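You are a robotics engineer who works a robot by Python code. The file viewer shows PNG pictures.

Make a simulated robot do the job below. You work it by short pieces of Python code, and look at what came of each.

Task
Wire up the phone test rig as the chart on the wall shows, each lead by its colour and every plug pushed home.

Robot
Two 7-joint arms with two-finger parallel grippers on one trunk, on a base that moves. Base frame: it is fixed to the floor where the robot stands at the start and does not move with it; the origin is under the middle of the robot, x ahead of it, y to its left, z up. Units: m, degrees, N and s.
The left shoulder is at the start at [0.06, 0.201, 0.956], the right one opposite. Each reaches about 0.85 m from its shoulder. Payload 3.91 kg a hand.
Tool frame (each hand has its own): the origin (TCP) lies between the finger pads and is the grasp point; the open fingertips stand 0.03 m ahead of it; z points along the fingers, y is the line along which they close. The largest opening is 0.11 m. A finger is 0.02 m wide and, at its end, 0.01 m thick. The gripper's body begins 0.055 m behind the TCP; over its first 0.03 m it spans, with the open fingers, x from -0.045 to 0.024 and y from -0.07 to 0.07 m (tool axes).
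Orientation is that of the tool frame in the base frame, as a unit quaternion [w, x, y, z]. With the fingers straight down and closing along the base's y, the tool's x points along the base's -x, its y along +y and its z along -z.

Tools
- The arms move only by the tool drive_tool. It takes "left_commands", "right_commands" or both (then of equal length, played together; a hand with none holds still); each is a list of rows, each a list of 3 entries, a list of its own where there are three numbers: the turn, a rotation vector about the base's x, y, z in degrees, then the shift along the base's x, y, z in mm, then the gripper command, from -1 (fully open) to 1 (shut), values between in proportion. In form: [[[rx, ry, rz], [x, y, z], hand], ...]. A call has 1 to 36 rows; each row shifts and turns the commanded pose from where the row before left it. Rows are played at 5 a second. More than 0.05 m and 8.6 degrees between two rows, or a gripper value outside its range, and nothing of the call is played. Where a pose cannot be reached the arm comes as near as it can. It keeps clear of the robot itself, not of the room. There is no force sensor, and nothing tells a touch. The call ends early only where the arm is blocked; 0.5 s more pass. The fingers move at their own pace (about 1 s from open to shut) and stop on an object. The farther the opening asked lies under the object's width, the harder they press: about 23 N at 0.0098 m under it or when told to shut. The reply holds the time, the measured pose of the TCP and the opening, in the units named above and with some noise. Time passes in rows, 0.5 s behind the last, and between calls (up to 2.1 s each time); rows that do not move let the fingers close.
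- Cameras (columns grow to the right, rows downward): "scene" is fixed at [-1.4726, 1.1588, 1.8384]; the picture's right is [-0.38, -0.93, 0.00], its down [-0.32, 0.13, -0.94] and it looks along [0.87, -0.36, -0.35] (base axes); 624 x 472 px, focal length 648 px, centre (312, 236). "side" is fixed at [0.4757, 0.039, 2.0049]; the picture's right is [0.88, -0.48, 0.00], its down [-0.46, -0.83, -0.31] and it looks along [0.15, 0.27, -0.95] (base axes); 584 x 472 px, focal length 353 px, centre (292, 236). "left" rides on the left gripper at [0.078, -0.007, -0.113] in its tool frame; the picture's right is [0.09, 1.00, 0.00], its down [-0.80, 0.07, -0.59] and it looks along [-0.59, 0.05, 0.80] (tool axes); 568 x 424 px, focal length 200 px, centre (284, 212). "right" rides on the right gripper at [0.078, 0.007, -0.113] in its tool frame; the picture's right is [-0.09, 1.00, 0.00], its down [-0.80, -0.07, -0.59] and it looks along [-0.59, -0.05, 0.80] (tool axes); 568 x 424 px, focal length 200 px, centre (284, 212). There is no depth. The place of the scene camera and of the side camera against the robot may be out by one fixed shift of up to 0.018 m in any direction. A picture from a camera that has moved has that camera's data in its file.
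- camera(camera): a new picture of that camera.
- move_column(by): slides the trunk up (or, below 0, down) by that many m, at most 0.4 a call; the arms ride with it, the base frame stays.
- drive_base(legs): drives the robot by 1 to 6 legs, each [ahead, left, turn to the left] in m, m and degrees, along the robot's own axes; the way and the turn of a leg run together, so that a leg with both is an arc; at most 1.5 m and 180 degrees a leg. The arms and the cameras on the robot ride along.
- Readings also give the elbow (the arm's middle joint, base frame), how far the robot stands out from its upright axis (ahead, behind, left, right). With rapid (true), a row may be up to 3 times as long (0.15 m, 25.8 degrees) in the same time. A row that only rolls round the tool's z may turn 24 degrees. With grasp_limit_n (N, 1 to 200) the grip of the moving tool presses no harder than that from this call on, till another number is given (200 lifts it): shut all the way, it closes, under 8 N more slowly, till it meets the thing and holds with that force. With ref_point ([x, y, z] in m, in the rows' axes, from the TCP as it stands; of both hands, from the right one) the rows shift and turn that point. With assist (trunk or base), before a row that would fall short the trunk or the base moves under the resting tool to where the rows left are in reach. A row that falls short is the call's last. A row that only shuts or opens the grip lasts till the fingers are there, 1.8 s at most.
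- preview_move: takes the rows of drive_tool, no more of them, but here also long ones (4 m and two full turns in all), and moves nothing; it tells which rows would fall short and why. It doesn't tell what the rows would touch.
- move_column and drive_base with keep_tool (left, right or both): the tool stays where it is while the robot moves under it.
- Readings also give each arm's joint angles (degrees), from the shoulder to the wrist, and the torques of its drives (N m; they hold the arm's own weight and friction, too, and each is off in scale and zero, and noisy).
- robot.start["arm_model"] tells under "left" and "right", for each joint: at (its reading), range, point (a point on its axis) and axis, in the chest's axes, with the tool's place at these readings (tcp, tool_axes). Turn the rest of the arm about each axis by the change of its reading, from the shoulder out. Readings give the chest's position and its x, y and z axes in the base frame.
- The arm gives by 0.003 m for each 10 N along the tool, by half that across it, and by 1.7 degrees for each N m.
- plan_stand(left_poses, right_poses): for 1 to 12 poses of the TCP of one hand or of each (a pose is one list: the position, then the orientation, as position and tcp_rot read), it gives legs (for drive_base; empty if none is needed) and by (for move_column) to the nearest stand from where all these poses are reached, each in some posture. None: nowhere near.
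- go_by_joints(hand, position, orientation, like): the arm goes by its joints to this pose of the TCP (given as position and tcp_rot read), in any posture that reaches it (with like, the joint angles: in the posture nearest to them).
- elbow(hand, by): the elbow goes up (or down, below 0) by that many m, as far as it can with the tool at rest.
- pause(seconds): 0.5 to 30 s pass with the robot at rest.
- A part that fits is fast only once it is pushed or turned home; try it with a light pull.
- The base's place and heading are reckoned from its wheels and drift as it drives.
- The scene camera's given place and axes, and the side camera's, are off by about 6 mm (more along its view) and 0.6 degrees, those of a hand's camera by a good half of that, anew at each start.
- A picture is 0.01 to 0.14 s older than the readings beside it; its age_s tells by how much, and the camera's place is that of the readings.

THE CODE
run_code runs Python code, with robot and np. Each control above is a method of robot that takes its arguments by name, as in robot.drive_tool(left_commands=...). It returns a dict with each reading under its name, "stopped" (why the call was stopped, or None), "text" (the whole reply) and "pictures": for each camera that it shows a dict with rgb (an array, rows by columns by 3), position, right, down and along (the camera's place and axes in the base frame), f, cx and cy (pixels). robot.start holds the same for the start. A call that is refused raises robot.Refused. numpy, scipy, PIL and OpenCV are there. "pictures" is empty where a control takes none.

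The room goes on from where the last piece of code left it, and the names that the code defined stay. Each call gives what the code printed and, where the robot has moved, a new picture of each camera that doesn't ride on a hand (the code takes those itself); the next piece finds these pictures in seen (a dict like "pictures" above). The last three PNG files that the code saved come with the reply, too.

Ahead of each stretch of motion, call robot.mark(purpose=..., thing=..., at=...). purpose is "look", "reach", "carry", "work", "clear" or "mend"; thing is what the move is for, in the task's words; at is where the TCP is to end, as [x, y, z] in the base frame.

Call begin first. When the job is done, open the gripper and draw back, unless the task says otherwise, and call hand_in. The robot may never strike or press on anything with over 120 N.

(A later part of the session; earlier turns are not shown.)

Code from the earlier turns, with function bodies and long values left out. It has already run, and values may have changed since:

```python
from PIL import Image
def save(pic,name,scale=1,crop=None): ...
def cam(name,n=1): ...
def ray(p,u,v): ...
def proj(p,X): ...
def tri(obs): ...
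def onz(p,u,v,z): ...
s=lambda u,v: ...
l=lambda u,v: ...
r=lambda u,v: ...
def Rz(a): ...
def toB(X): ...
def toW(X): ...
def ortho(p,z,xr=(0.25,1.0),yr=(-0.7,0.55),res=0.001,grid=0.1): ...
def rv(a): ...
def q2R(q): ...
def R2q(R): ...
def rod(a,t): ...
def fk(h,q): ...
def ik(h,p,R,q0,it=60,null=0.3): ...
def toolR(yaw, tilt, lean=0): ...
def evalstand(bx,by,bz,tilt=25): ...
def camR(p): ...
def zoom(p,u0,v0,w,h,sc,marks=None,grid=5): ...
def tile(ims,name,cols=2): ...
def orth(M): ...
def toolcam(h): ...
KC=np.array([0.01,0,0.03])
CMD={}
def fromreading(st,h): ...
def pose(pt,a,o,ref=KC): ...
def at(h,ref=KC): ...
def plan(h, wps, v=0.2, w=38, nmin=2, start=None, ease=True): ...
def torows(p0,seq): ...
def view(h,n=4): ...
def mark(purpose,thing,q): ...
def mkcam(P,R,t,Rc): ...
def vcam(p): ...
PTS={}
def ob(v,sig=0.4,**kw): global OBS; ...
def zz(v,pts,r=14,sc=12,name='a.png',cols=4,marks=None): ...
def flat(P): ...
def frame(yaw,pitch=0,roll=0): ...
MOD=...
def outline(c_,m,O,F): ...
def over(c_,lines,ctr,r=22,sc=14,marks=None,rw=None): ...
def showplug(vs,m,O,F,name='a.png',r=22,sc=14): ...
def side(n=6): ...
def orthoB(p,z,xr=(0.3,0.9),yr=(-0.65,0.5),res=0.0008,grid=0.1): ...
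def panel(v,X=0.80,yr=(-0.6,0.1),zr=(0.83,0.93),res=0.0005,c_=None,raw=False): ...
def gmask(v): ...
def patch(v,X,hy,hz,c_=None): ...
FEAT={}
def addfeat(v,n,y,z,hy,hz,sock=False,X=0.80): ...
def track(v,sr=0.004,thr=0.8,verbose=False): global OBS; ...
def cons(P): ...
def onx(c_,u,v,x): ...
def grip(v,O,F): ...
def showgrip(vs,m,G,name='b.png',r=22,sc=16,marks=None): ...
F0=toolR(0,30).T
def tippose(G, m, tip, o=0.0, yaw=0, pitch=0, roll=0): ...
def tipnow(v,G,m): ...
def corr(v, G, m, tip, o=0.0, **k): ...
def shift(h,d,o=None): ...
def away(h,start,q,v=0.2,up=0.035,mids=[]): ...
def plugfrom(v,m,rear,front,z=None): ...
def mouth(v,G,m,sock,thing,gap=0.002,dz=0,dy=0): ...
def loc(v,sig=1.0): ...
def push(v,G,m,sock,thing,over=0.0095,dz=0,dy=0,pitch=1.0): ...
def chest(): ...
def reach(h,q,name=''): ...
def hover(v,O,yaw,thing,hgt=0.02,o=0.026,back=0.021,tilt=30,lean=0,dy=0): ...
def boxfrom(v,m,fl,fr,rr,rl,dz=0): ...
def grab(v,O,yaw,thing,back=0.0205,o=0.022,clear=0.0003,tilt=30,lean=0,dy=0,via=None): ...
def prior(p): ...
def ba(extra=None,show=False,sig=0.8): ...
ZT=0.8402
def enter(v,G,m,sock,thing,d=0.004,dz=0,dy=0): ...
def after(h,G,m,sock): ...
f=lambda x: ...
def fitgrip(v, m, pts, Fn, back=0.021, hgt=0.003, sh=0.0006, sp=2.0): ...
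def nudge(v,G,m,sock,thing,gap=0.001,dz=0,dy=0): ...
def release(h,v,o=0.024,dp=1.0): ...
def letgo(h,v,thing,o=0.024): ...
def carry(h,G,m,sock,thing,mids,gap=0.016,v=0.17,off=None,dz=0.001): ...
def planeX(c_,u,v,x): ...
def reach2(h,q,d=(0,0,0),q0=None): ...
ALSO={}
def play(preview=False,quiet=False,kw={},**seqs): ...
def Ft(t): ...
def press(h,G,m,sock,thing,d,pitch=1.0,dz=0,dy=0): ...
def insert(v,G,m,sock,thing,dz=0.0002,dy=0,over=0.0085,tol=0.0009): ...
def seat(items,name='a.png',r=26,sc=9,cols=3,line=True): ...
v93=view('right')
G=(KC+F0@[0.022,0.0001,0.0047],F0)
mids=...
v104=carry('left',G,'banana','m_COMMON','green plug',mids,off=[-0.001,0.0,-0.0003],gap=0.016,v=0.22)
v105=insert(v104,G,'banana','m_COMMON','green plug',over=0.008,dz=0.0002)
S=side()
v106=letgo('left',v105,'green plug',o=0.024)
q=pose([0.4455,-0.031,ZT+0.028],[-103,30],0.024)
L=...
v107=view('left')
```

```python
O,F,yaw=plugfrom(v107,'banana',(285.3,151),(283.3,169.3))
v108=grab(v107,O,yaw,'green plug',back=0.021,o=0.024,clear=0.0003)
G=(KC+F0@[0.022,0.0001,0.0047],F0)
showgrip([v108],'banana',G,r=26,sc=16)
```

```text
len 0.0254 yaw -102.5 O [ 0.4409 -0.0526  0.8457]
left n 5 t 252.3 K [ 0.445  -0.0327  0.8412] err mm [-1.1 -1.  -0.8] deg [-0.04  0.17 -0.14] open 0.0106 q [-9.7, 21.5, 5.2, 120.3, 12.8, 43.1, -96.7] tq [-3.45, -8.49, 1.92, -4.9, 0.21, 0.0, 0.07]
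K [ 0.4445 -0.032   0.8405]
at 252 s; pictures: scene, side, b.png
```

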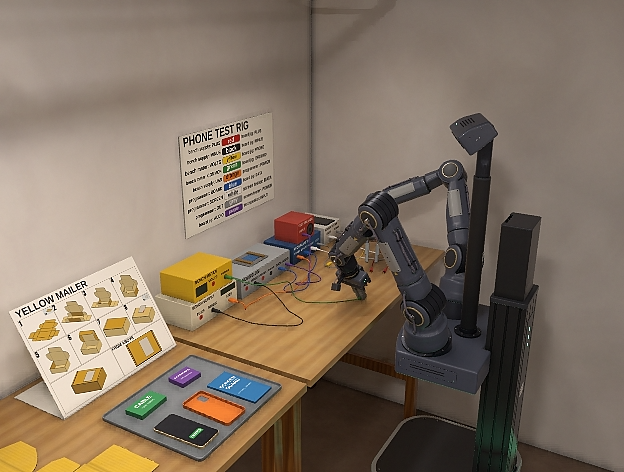

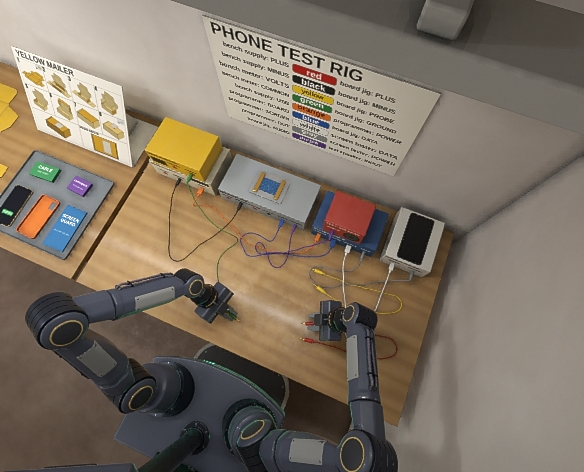

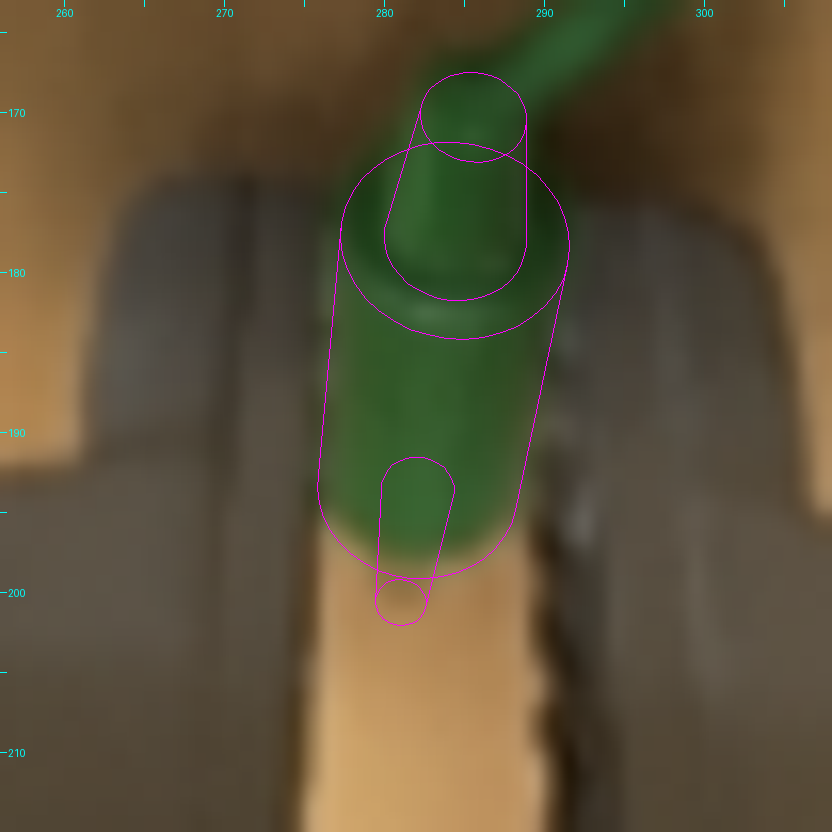

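```python
G=(KC+F0@[0.0214,0.0,0.0043],F0)
mids=[dict(pose([0.462,-0.045,0.882],[-93,30],0),v=0.13),pose([0.57,-0.07,0.925],[-52,30],0),pose([0.705,-0.022,0.922],[-10,30],0)]
v109=carry('left',G,'banana','j_GROUND','green plug',mids,off=[-0.0005,0.0,-0.0003],gap=0.014,v=0.2)
```

```text
every row is in reach
left n 18 t 257.0 K [ 0.7533 -0.0088  0.8673] err mm [ 0.4 -1.7  1. ] deg [-0.38 -0.18 -0.28] open 0.0106 q [-38.2, 51.0, -34.2, 75.7, -1.5, 34.5, 16.1] tq [-5.72, -14.98, -1.41, -7.06, -0.28, -0.48, 0.06]
feats 16 tip-socket mm [-14.31  -1.61   1.83] ang [-0.09  0.02 -0.27]
at 257 s; pictures: scene, side, b.png, a.png
```

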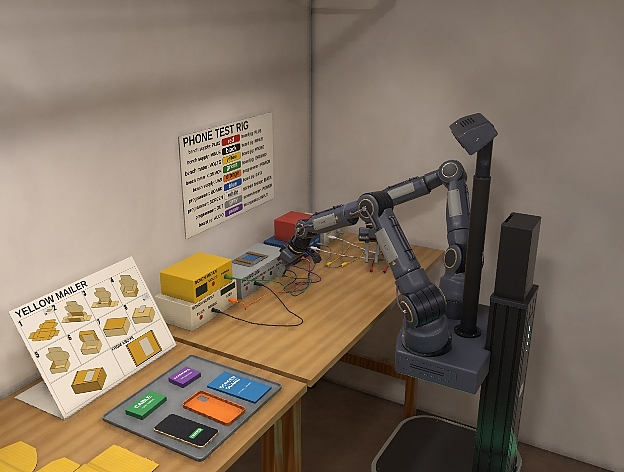

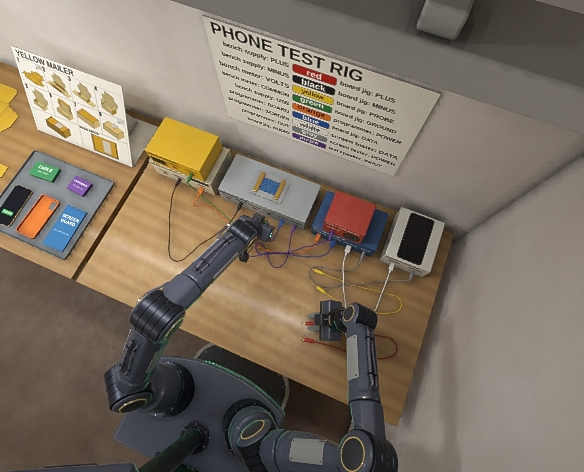

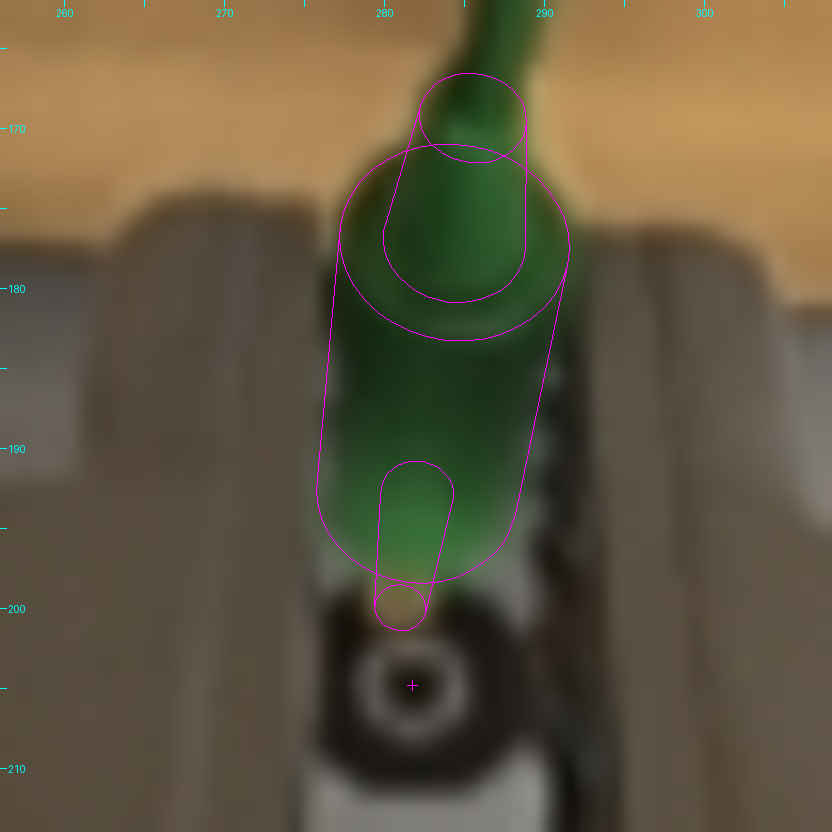

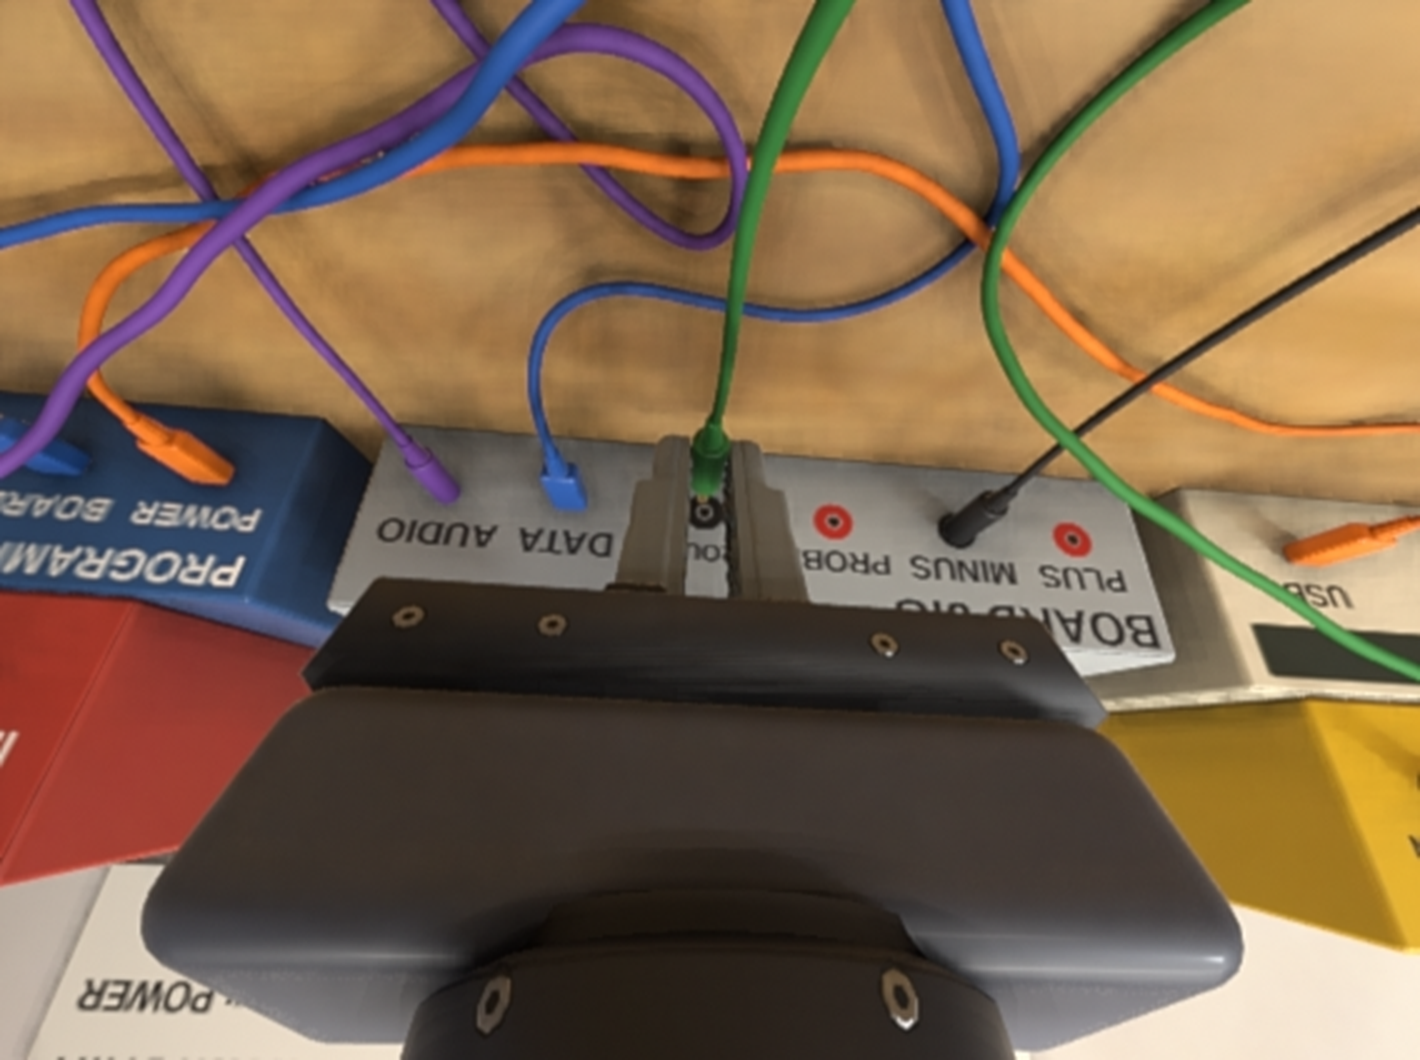

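```python
def insert(v,G,m,sock,thing,dz=0.0002,dy=0,over=0.0085,tol=0.001):
    h=v['h']
    if sock in FEAT: FEAT[sock]['on']=False
    e=tipnow(v,G,m)[0]-PTS[sock]-[0,dy,dz]
    w=mouth(v,G,m,sock,thing,gap=0.003,dz=dz+0.35*e[2],dy=dy+0.25*e[1])
    e=tipnow(w,G,m)[0]-PTS[sock]-[0,dy,dz]
    if max(abs(e[1]),abs(e[2]))>tol:
        w=nudge(w,G,m,sock,thing,gap=max(0.0018,-e[0]-0.0008),dz=dz+0.35*e[2],dy=dy+0.3*e[1])
    e=tipnow(w,G,m)[0]-PTS[sock]-[0,dy,dz]
    if max(abs(e[1]),abs(e[2]))>0.0012: print('NOT LINED UP',e); return w
    w2=press(h,G,m,sock,thing,-e[0]+MOD[m]['tip']+over,pitch=1.0,dz=-0.6*e[2]-0.0001,dy=-0.7*e[1])
    showgrip([w,w2],m,G,marks=[PTS[sock]],r=24,sc=14); return w2
v110=insert(v109,G,'banana','j_GROUND','green plug',over=0.008,dz=0.0002)
S=side(); orthoB(S,ZT+0.006,xr=(0.38,0.82),yr=(-0.6,0.4),res=0.0007,grid=0.05).save('c.png')
```

```text
left n 3 t 258.0 K [ 0.7646 -0.0076  0.8662] err mm [ 0.2 -1.5 -0.5] deg [-0.38 -0.18 -0.28] open 0.0106 q [-36.6, 52.3, -33.4, 72.8, -1.1, 35.6, 15.4] tq [-5.55, -15.66, -0.89, -6.67, -0.26, -0.6, 0.03]
feats 15 tip-socket mm [-2.84  0.08  0.56] ang [-0.08  0.1  -0.28]
left n 6 t 259.5 K [ 0.7895 -0.0076  0.8659] err mm [-8.7 -1.2  0.4] deg [-0.09  1.57  0.09] open 0.0106 q [-34.3, 54.9, -32.4, 66.9, -0.6, 39.2, 14.8] tq [-3.6, -16.43, -2.6, -12.17, -0.67, -4.16, 0.05]
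feats 15 rms 0.05 tip-socket mm [12.66 -0.07  0.82] ang [ 0.13 -0.67 -0.06] give mm [-9.1 -1.3  1.5]
at 259 s; pictures: scene, side, b.png, c.png
```

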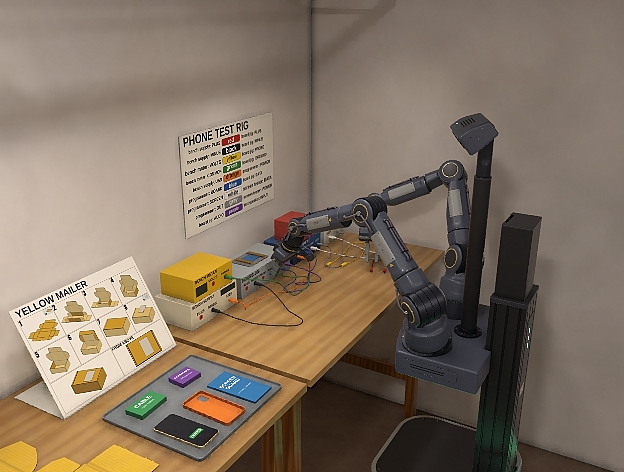

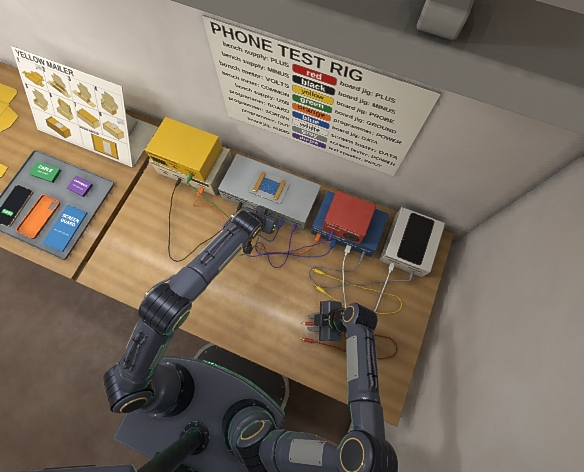

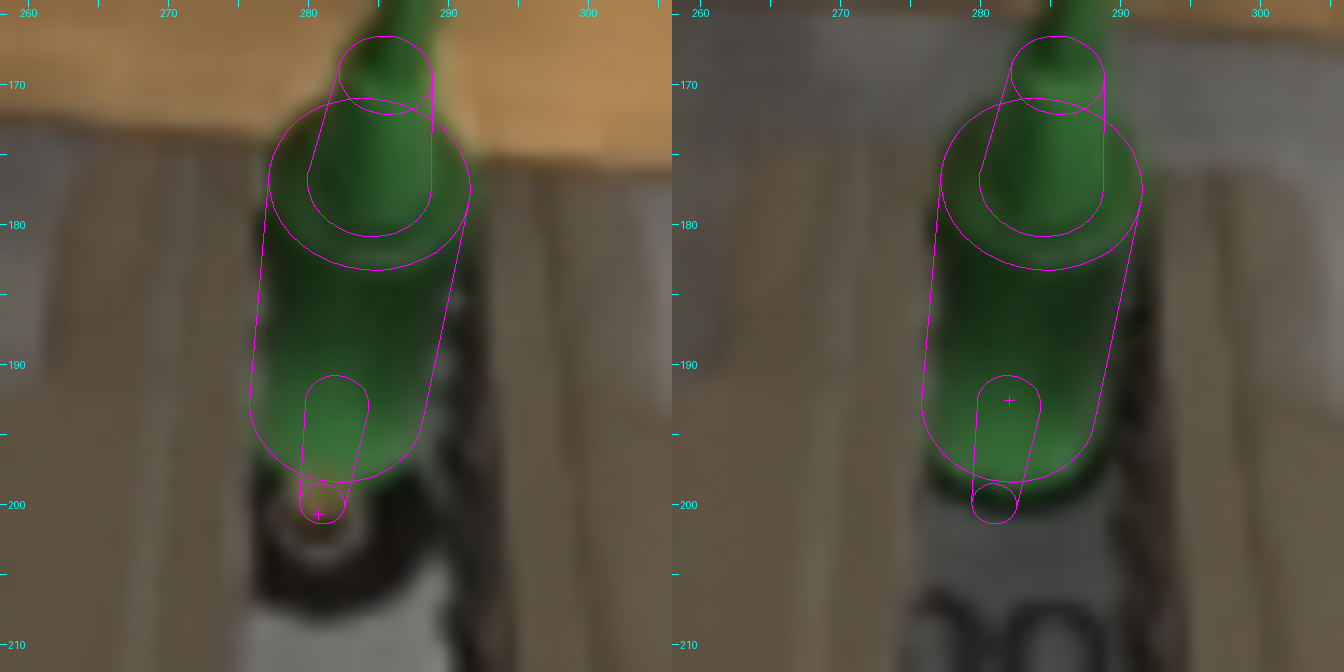

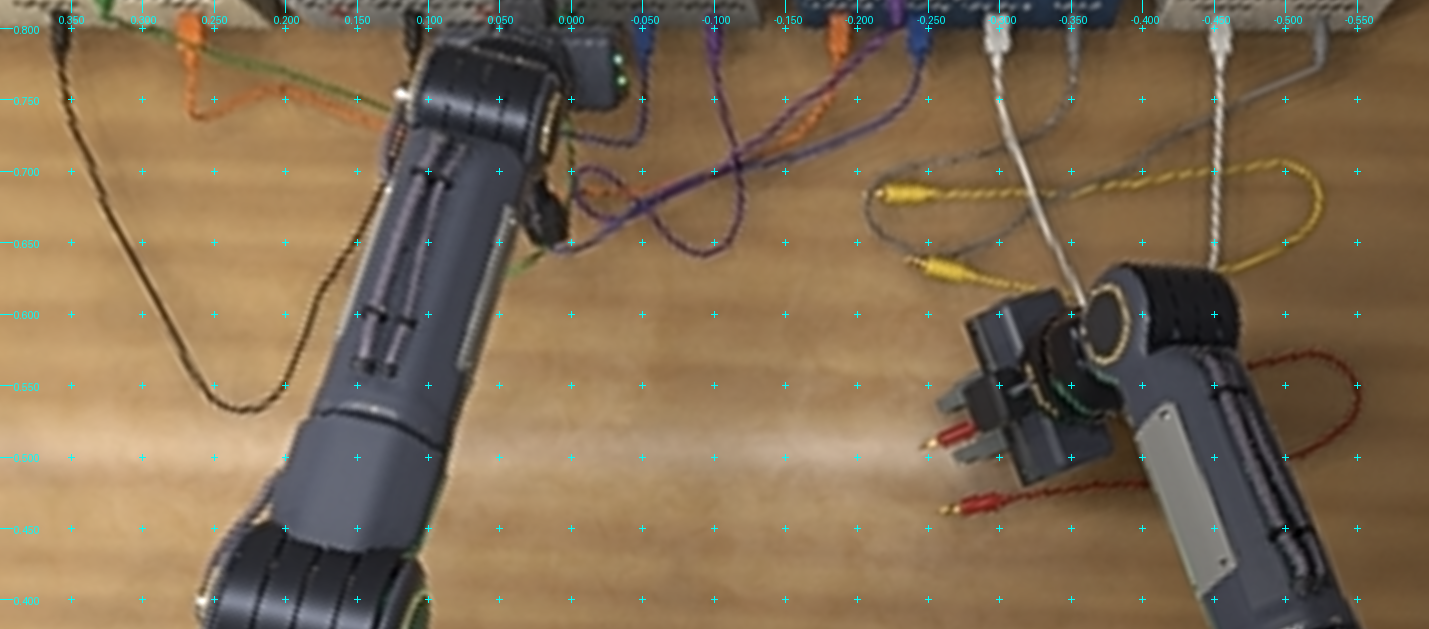

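```python
for y,yw in [(0.0,60),(0.0,45),(-0.04,60),(0.04,70)]:
    q=pose([0.50,y,ZT+0.001],[yw,30],0.024); print(y,yw); reach('left',q); reach('right',q)
wait=pose([0.56,0.30,0.95],[45,30],0.024); reach('left',wait)
zoom(v93,255,125,60,60,12).save('b.png')
```

```text
0.0 60
         left err 0.000 margin 41 [-83.  56. -61. 111.  -1.  48.  89.] elbow [ 0.19 -0.07  1.23]
         right err 0.000 margin 38 [-30.  33.   7. 114. -23.  19.  -6.] elbow [ 0.32 -0.29  1.26]
0.0 45
         left err 0.000 margin 36 [-85.  50. -60. 116.  -7.  38.  82.] elbow [ 0.18 -0.05  1.25]
         right err 0.000 margin 36 [-47.  33.  -8. 116. -28.  16.  18.] elbow [ 0.29 -0.25  1.27]
-0.04 60
         left err 0.000 margin 45 [-84.  58. -58. 105.   0.  52.  93.] elbow [ 0.19 -0.08  1.22]
         right err 0.000 margin 34 [-22.  29.  11. 118. -22.  19. -12.] elbow [ 0.31 -0.33  1.26]
0.04 70
         left err 0.000 margin 41 [-81.  57. -66. 111.   2.  49.  90.] elbow [ 0.21 -0.08  1.23]
         right err 0.000 margin 44 [-27.  38.  14. 108. -21.  23. -16.] elbow [ 0.35 -0.28  1.24]
         left err 0.000 margin 47 [-58.  15. -73. 105. -30.  42.  48.] elbow [0.21 0.16 1.29]
at 259 s; pictures: b.png
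```

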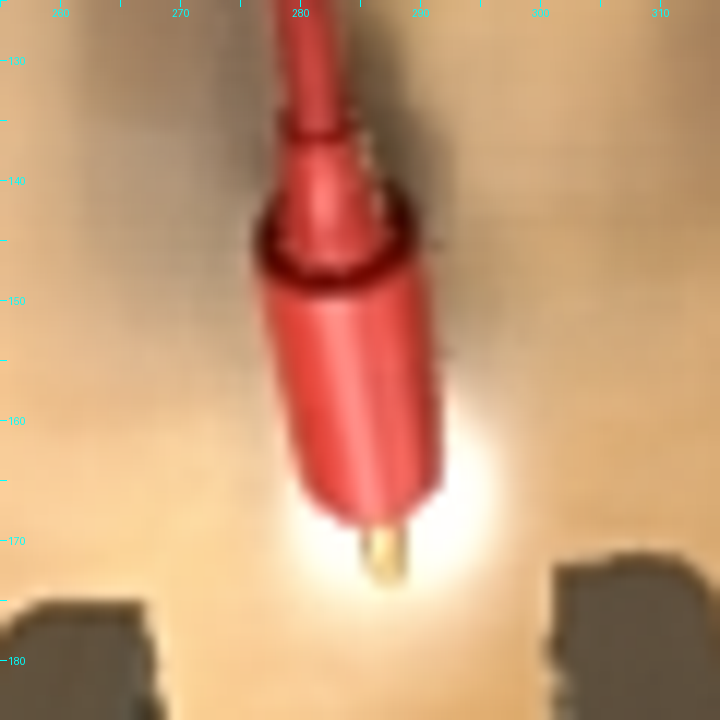

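```python
spot=pose([0.49,0.09,ZT+0.001],[50,30],0.024); reach('left',spot); reach('right',spot)
v111=letgo('left',v110,'green plug',o=0.024)
wait=pose([0.56,0.36,0.96],[30,30],0.024); reach('left',wait)
ALSO['left']=away('left',CMD['left'],wait,v=0.24,up=0.05,mids=[pose([0.66,0.12,0.985],[12,30],0.024)])
O,F,yaw=plugfrom(v93,'banana',(282.9,144.6),(285.9,164))
v112=grab(v93,O,yaw,'red plug',back=0.021,o=0.024,clear=0.0003)
G=(KC+F0@[0.022,0.0,0.0047],F0)
showgrip([v112],'banana',G,r=26,sc=16)
seat([(v111,'j_GROUND','banana')],'c.png',sc=12,r=30,cols=1)
```

```text
left err 0.000 margin 27 [-83.  46. -71. 125.  -7.  31.  74.] elbow [ 0.19 -0.03  1.26]
         right err 0.000 margin 47 [-53.  42.  -6. 105. -25.  20.  19.] elbow [ 0.3  -0.19  1.25]
         left err 0.000 margin 51 [-37.   6. -60. 101. -24.  40.  18.] elbow [0.19 0.22 1.28]
len 0.0252 yaw 111.4 O [ 0.5117 -0.2653  0.8457]
right n 15 t 264.7 K [ 0.52   -0.284   0.8403] err mm [ 0.1  0.5 -0.8] deg [ 0.13  0.07 -0.14] open 0.0107 q [37.0, 30.8, 37.1, 99.5, -11.1, 66.7, -106.0] tq [-3.08, -16.99, 4.32, -4.82, 0.34, -0.1, -0.13]
left n 15 t 264.7 K [0.56 0.36 0.96] err mm [-1.4 -3.2 -1.2] deg [-0.32  0.09 -0.39] open 0.0238 q [-41.8, 6.4, -64.8, 101.4, -22.3, 39.5, 16.7] tq [-2.71, -0.68, 1.2, -6.7, -0.28, -0.58, 0.09]
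K [ 0.5206 -0.2843  0.8403]
at 265 s; pictures: scene, side, b.png, c.png
```

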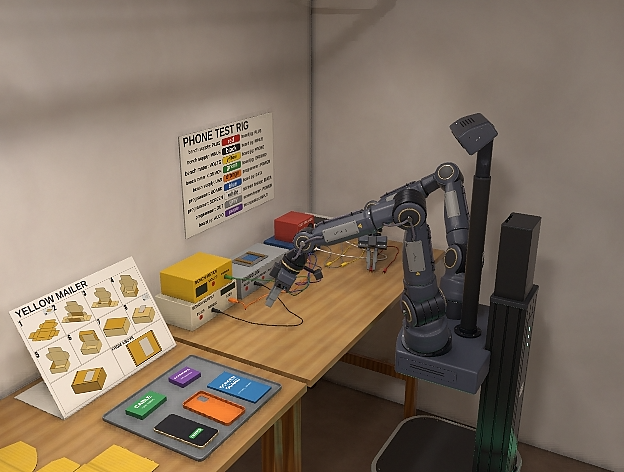

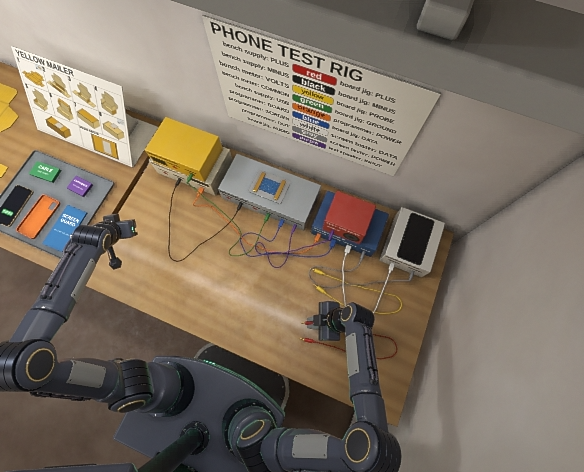

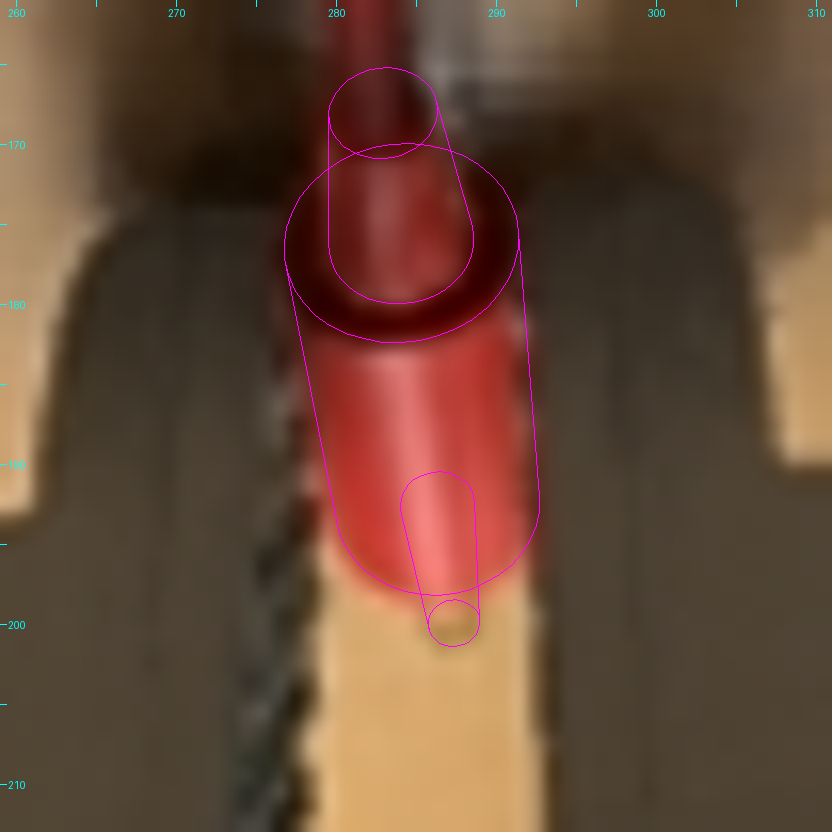

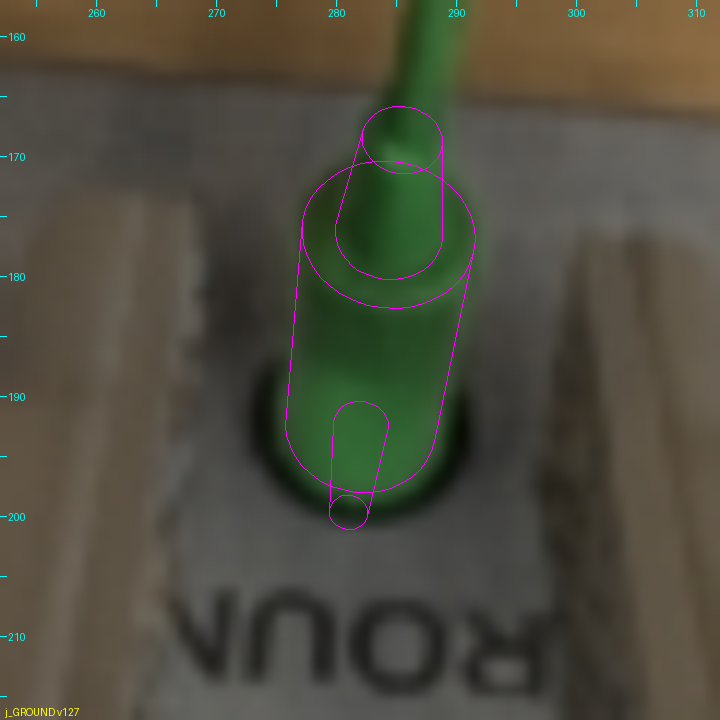

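```python
spot=pose([0.535,0.045,ZT+0.0012],[36,30],0.0); reach('left',spot); reach('right',spot)
seq=plan('right',[dict(pose([0.508,-0.25,0.858],[108,30],0),v=0.12),pose([0.475,-0.12,0.872],[90,30],0),pose([0.49,-0.005,0.868],[58,30],0),pose([0.528,0.04,0.853],[38,30],0),dict(spot,v=0.05)],v=0.17)
mark('carry','red plug',spot)
play(right=seq,preview=True); play(right=seq)
v113=view('right'); v113['touch']=True; print(track(v113)); loc(v113); save(v113,'a.png',2); print(v113['pose'][0]+v113['pose'][1]@KC)
S=side(); orthoB(S,ZT+0.006,xr=(0.38,0.82),yr=(-0.6,0.4),res=0.0007,grid=0.05).save('c.png')
```

```text
left err 0.000 margin 33 [-70.  39. -51. 119. -29.  32.  84.] elbow [0.23 0.03 1.27]
         right err 0.000 margin 48 [-56.  42. -15. 104. -23.  20.  26.] elbow [ 0.29 -0.19  1.26]
16 every row is in reach
right n 16 t 268.3 K [0.535  0.045  0.8414] err mm [-0.4  1.5 -1.7] deg [0.03 0.12 0.15] open 0.0107 q [-54.1, 42.1, -13.0, 104.4, -26.9, 20.3, 29.6] tq [-2.65, -17.1, 0.87, -5.35, -0.04, -0.45, -0.07]
2
[0.5344 0.0451 0.8406]
at 268 s; pictures: scene, side, a.png, c.png
```

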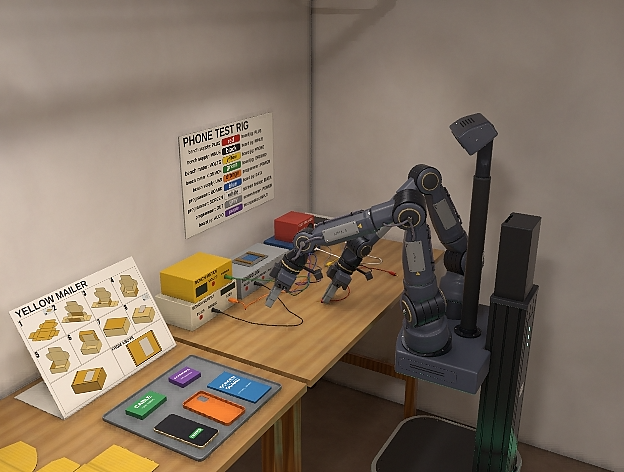

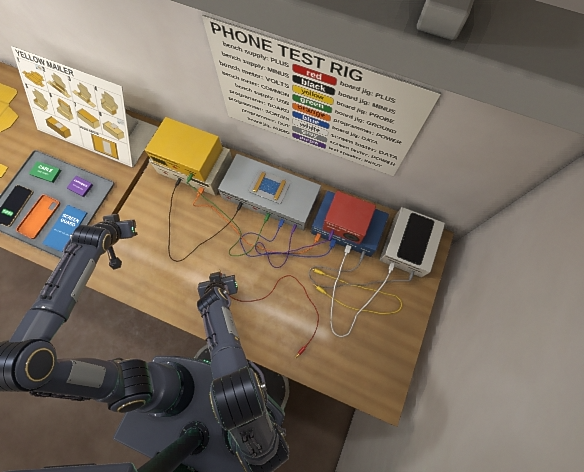

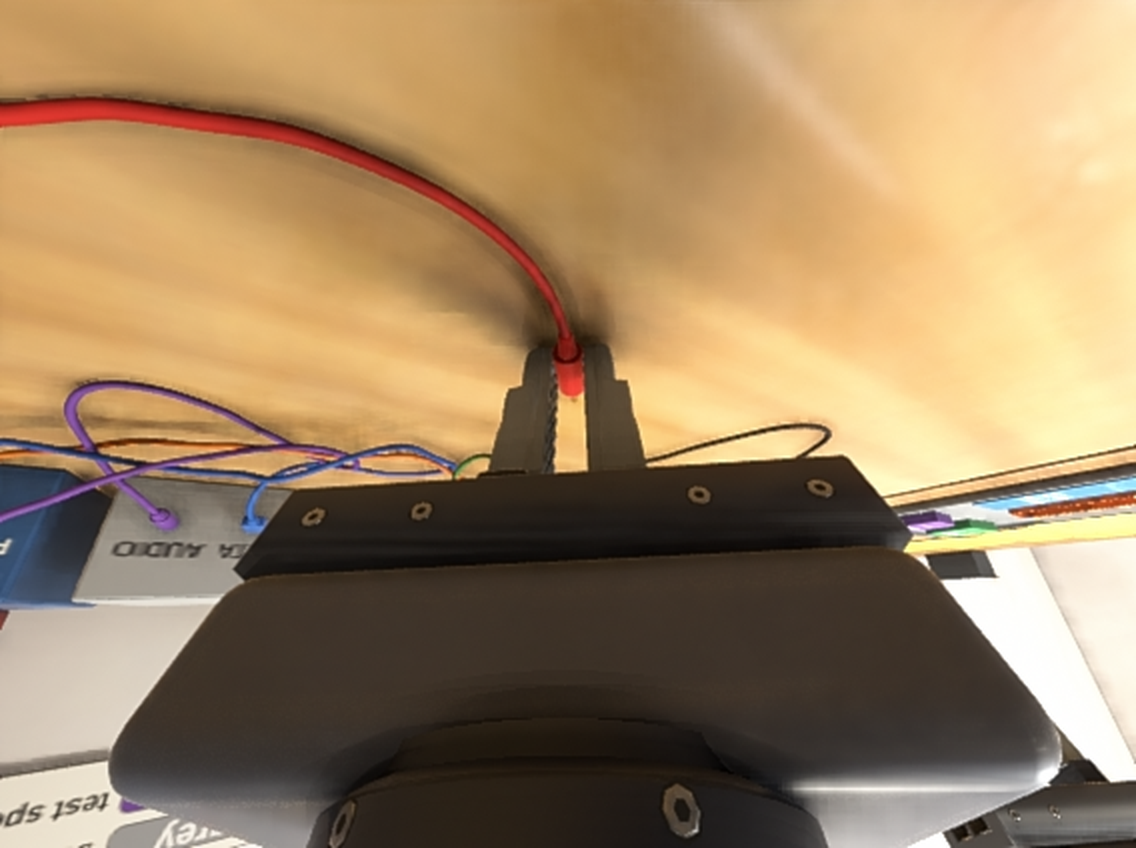

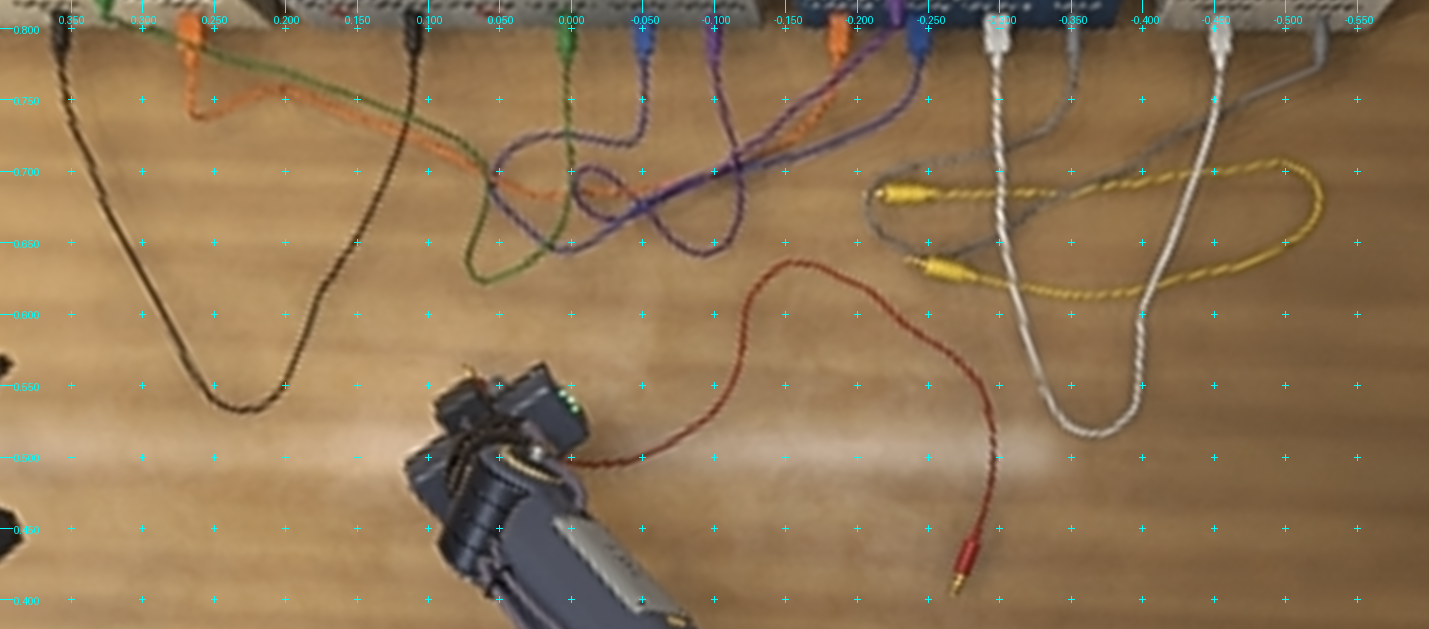

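```python
s0=dict(CMD['right'],o=0.026); mark('clear','red plug',s0)
up=pose(at('right')+[-0.008,-0.008,0.03],[37,30],0.026)
play(right=[s0]+plan('right',[up],v=0.1,start=s0))
v114=view('right'); print(track(v114)); loc(v114); save(v114,'a.png',2)
zoom(v114,245,120,80,70,12).save('b.png')
S=side(); orthoB(S,ZT+0.006,xr=(0.34,0.72),yr=(-0.4,0.3),res=0.0006,grid=0.05).save('c.png')
```

```text
right n 4 t 270.0 K [0.527  0.037  0.8714] err mm [-0.3  1.  -1.2] deg [-0.17  0.28 -0.44] open 0.0258 q [-53.9, 37.1, -11.3, 105.1, -26.1, 24.8, 27.6] tq [-2.38, -16.05, 1.38, -6.19, -0.01, -0.4, -0.12]
2
at 270 s; pictures: scene, side, a.png, b.png, c.png
```

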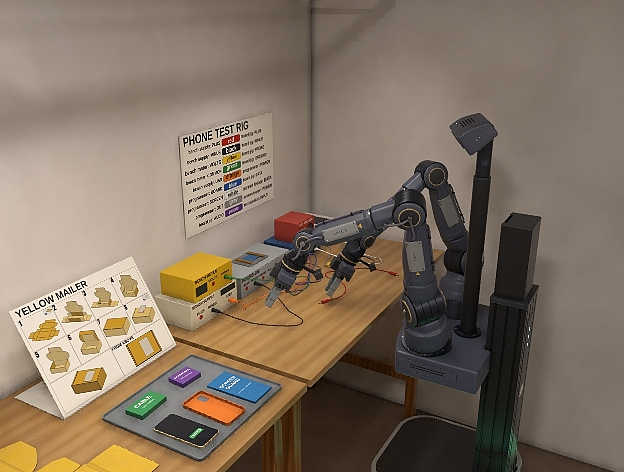

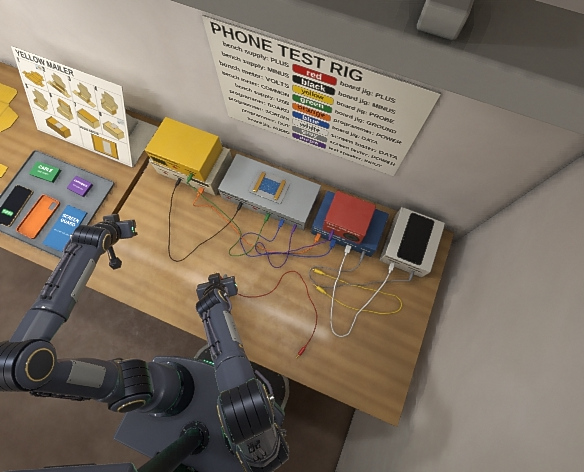

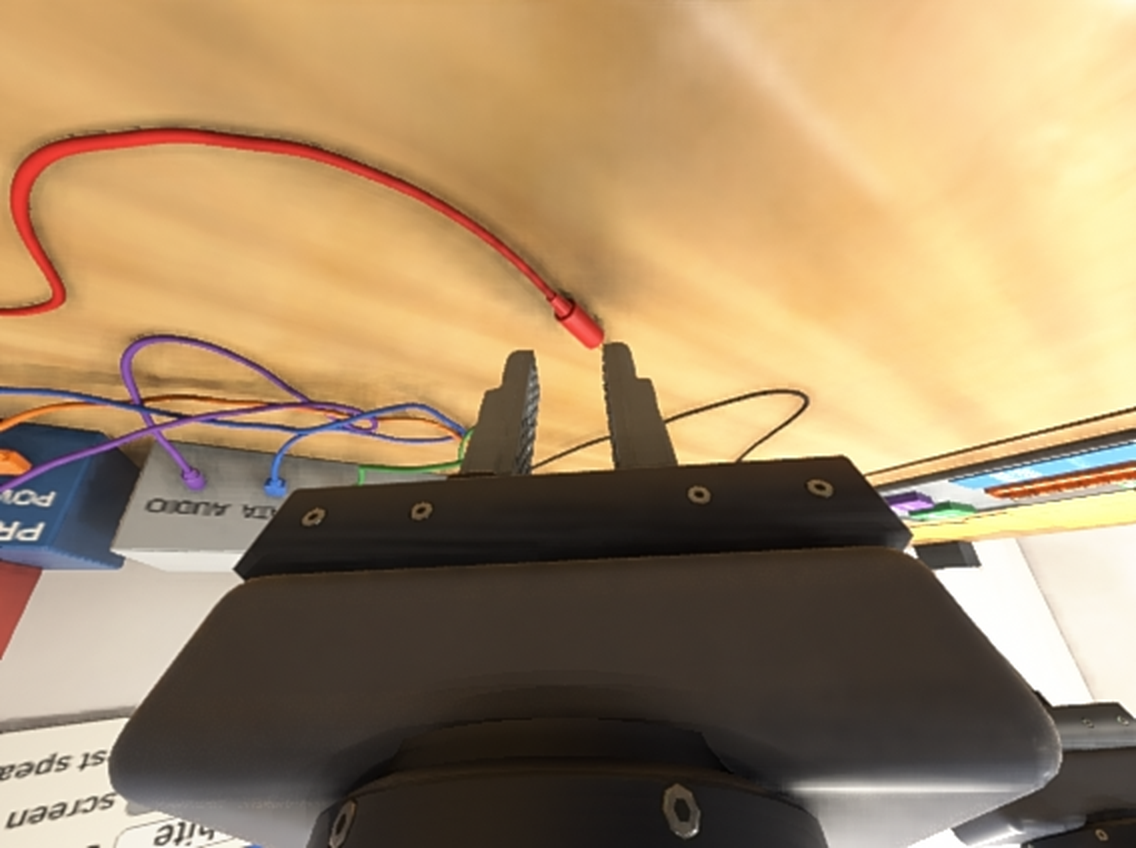

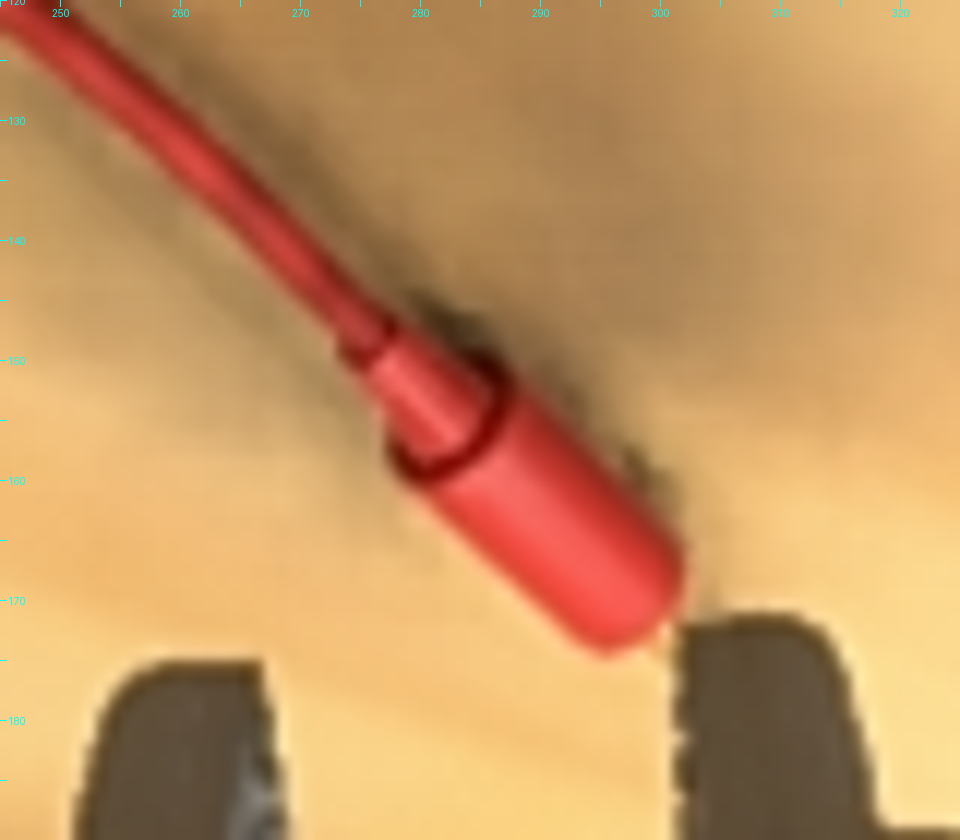

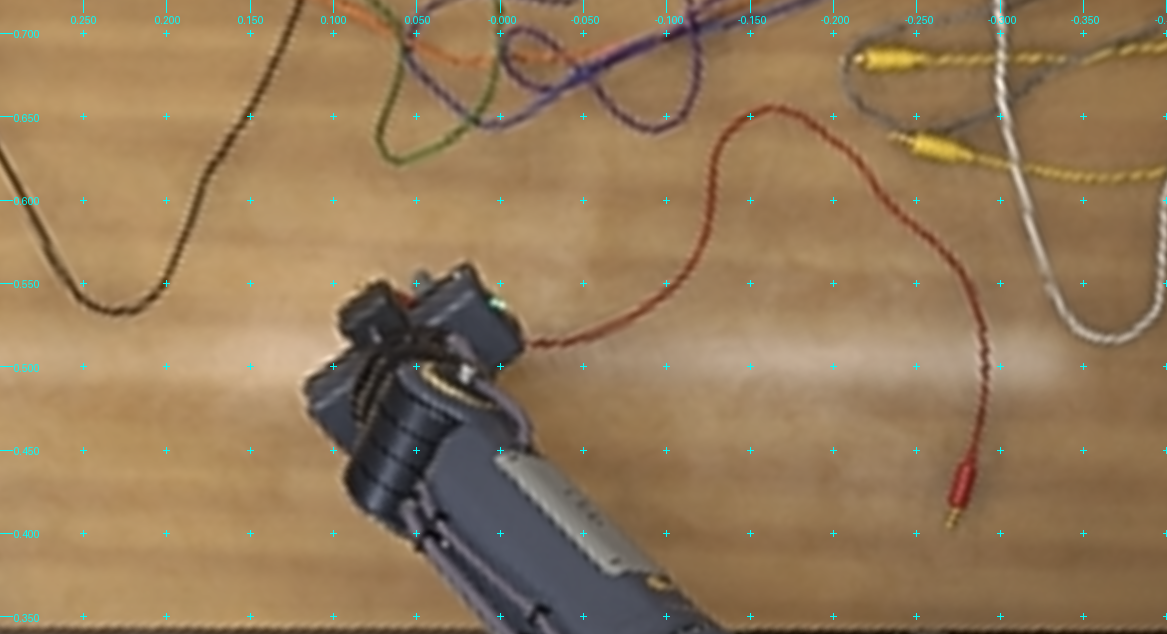

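```python
O,F,yaw=plugfrom(v114,'banana',(282.4,154.7),(296.5,169.3))
K=O-0.021*F[:,0]; K[2]=ZT+0.028
qL=pose(K,[yaw,30],0.024); reach('left',qL)
Oy,Fy,yy=plugfrom(v93,'banana',(132.3,128),(135.8,151))
Ky=Oy-0.021*Fy[:,0]; Ky[2]=ZT+0.045
qR=pose(Ky,[yy,30],0.022); reach('right',qR)
Rr=plan('right',[pose([0.54,-0.02,0.905],[44,30],0.025),pose([0.61,-0.24,0.915],[68,30],0.022),qR],v=0.22)
L=plan('left',[pose([0.535,0.12,0.925],[yaw-8,30],0.024),qL],v=0.2)
print(len(Rr),len(L))
L=[CMD['left']]*4+L
mark('reach','red plug',qL)
play(left=L,right=Rr,preview=True)
```

```text
len 0.0252 yaw 64.0 O [0.5443 0.0633 0.8457]
         left err 0.000 margin 46 [-73.  46. -57. 106. -14.  52.  95.] elbow [ 0.23 -0.02  1.25]
len 0.0264 yaw 75.9 O [ 0.6342 -0.2556  0.8457]
         right err 0.000 margin 56 [ 26.  31.  29.  87.  -6.  59. -76.] elbow [ 0.32 -0.45  1.2 ]
9 10
14 every row is in reach
at 270 s; pictures: scene, side
```

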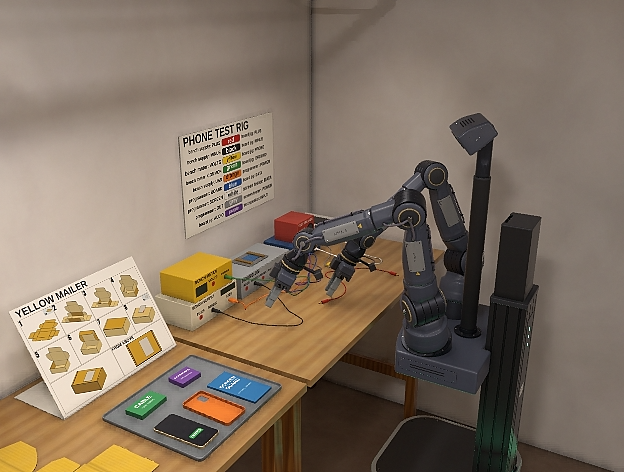

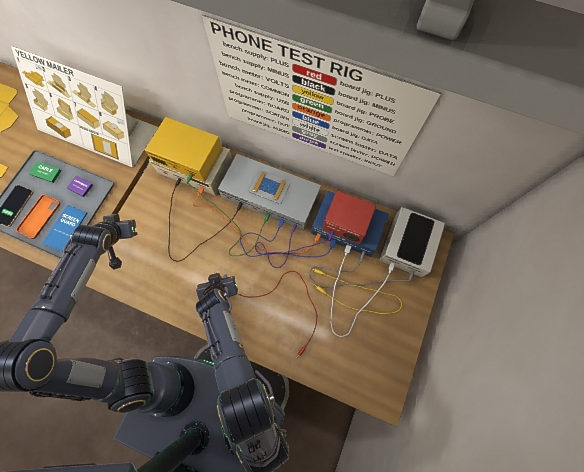

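```python
play(left=L,right=Rr)
v115=view('left'); print(track(v115)); loc(v115); save(v115,'a.png',2)
v116=view('right'); print(track(v116)); loc(v116); save(v116,'c.png',2)
zoom(v115,255,125,60,60,12).save('b.png')
```

```text
left n 14 t 274.0 K [0.5351 0.0445 0.8682] err mm [-0.2  0.2 -0.4] deg [ 0.23 -0.13 -0.21] open 0.0238 q [-69.7, 43.3, -51.1, 107.1, -20.5, 52.2, 100.4] tq [-3.16, -9.22, -1.93, -5.41, -0.65, 0.01, 0.05]
right n 14 t 274.0 K [ 0.6291 -0.2759  0.8852] err mm [-0.2 -0.3 -2.7] deg [ 0.08 -0.01 -0.12] open 0.0224 q [18.2, 29.5, 17.1, 87.4, 1.4, 57.6, -81.3] tq [-3.78, -18.94, 4.02, -5.59, 0.4, -0.17, -0.04]
6
6
at 274 s; pictures: scene, side, a.png, c.png, b.png
```

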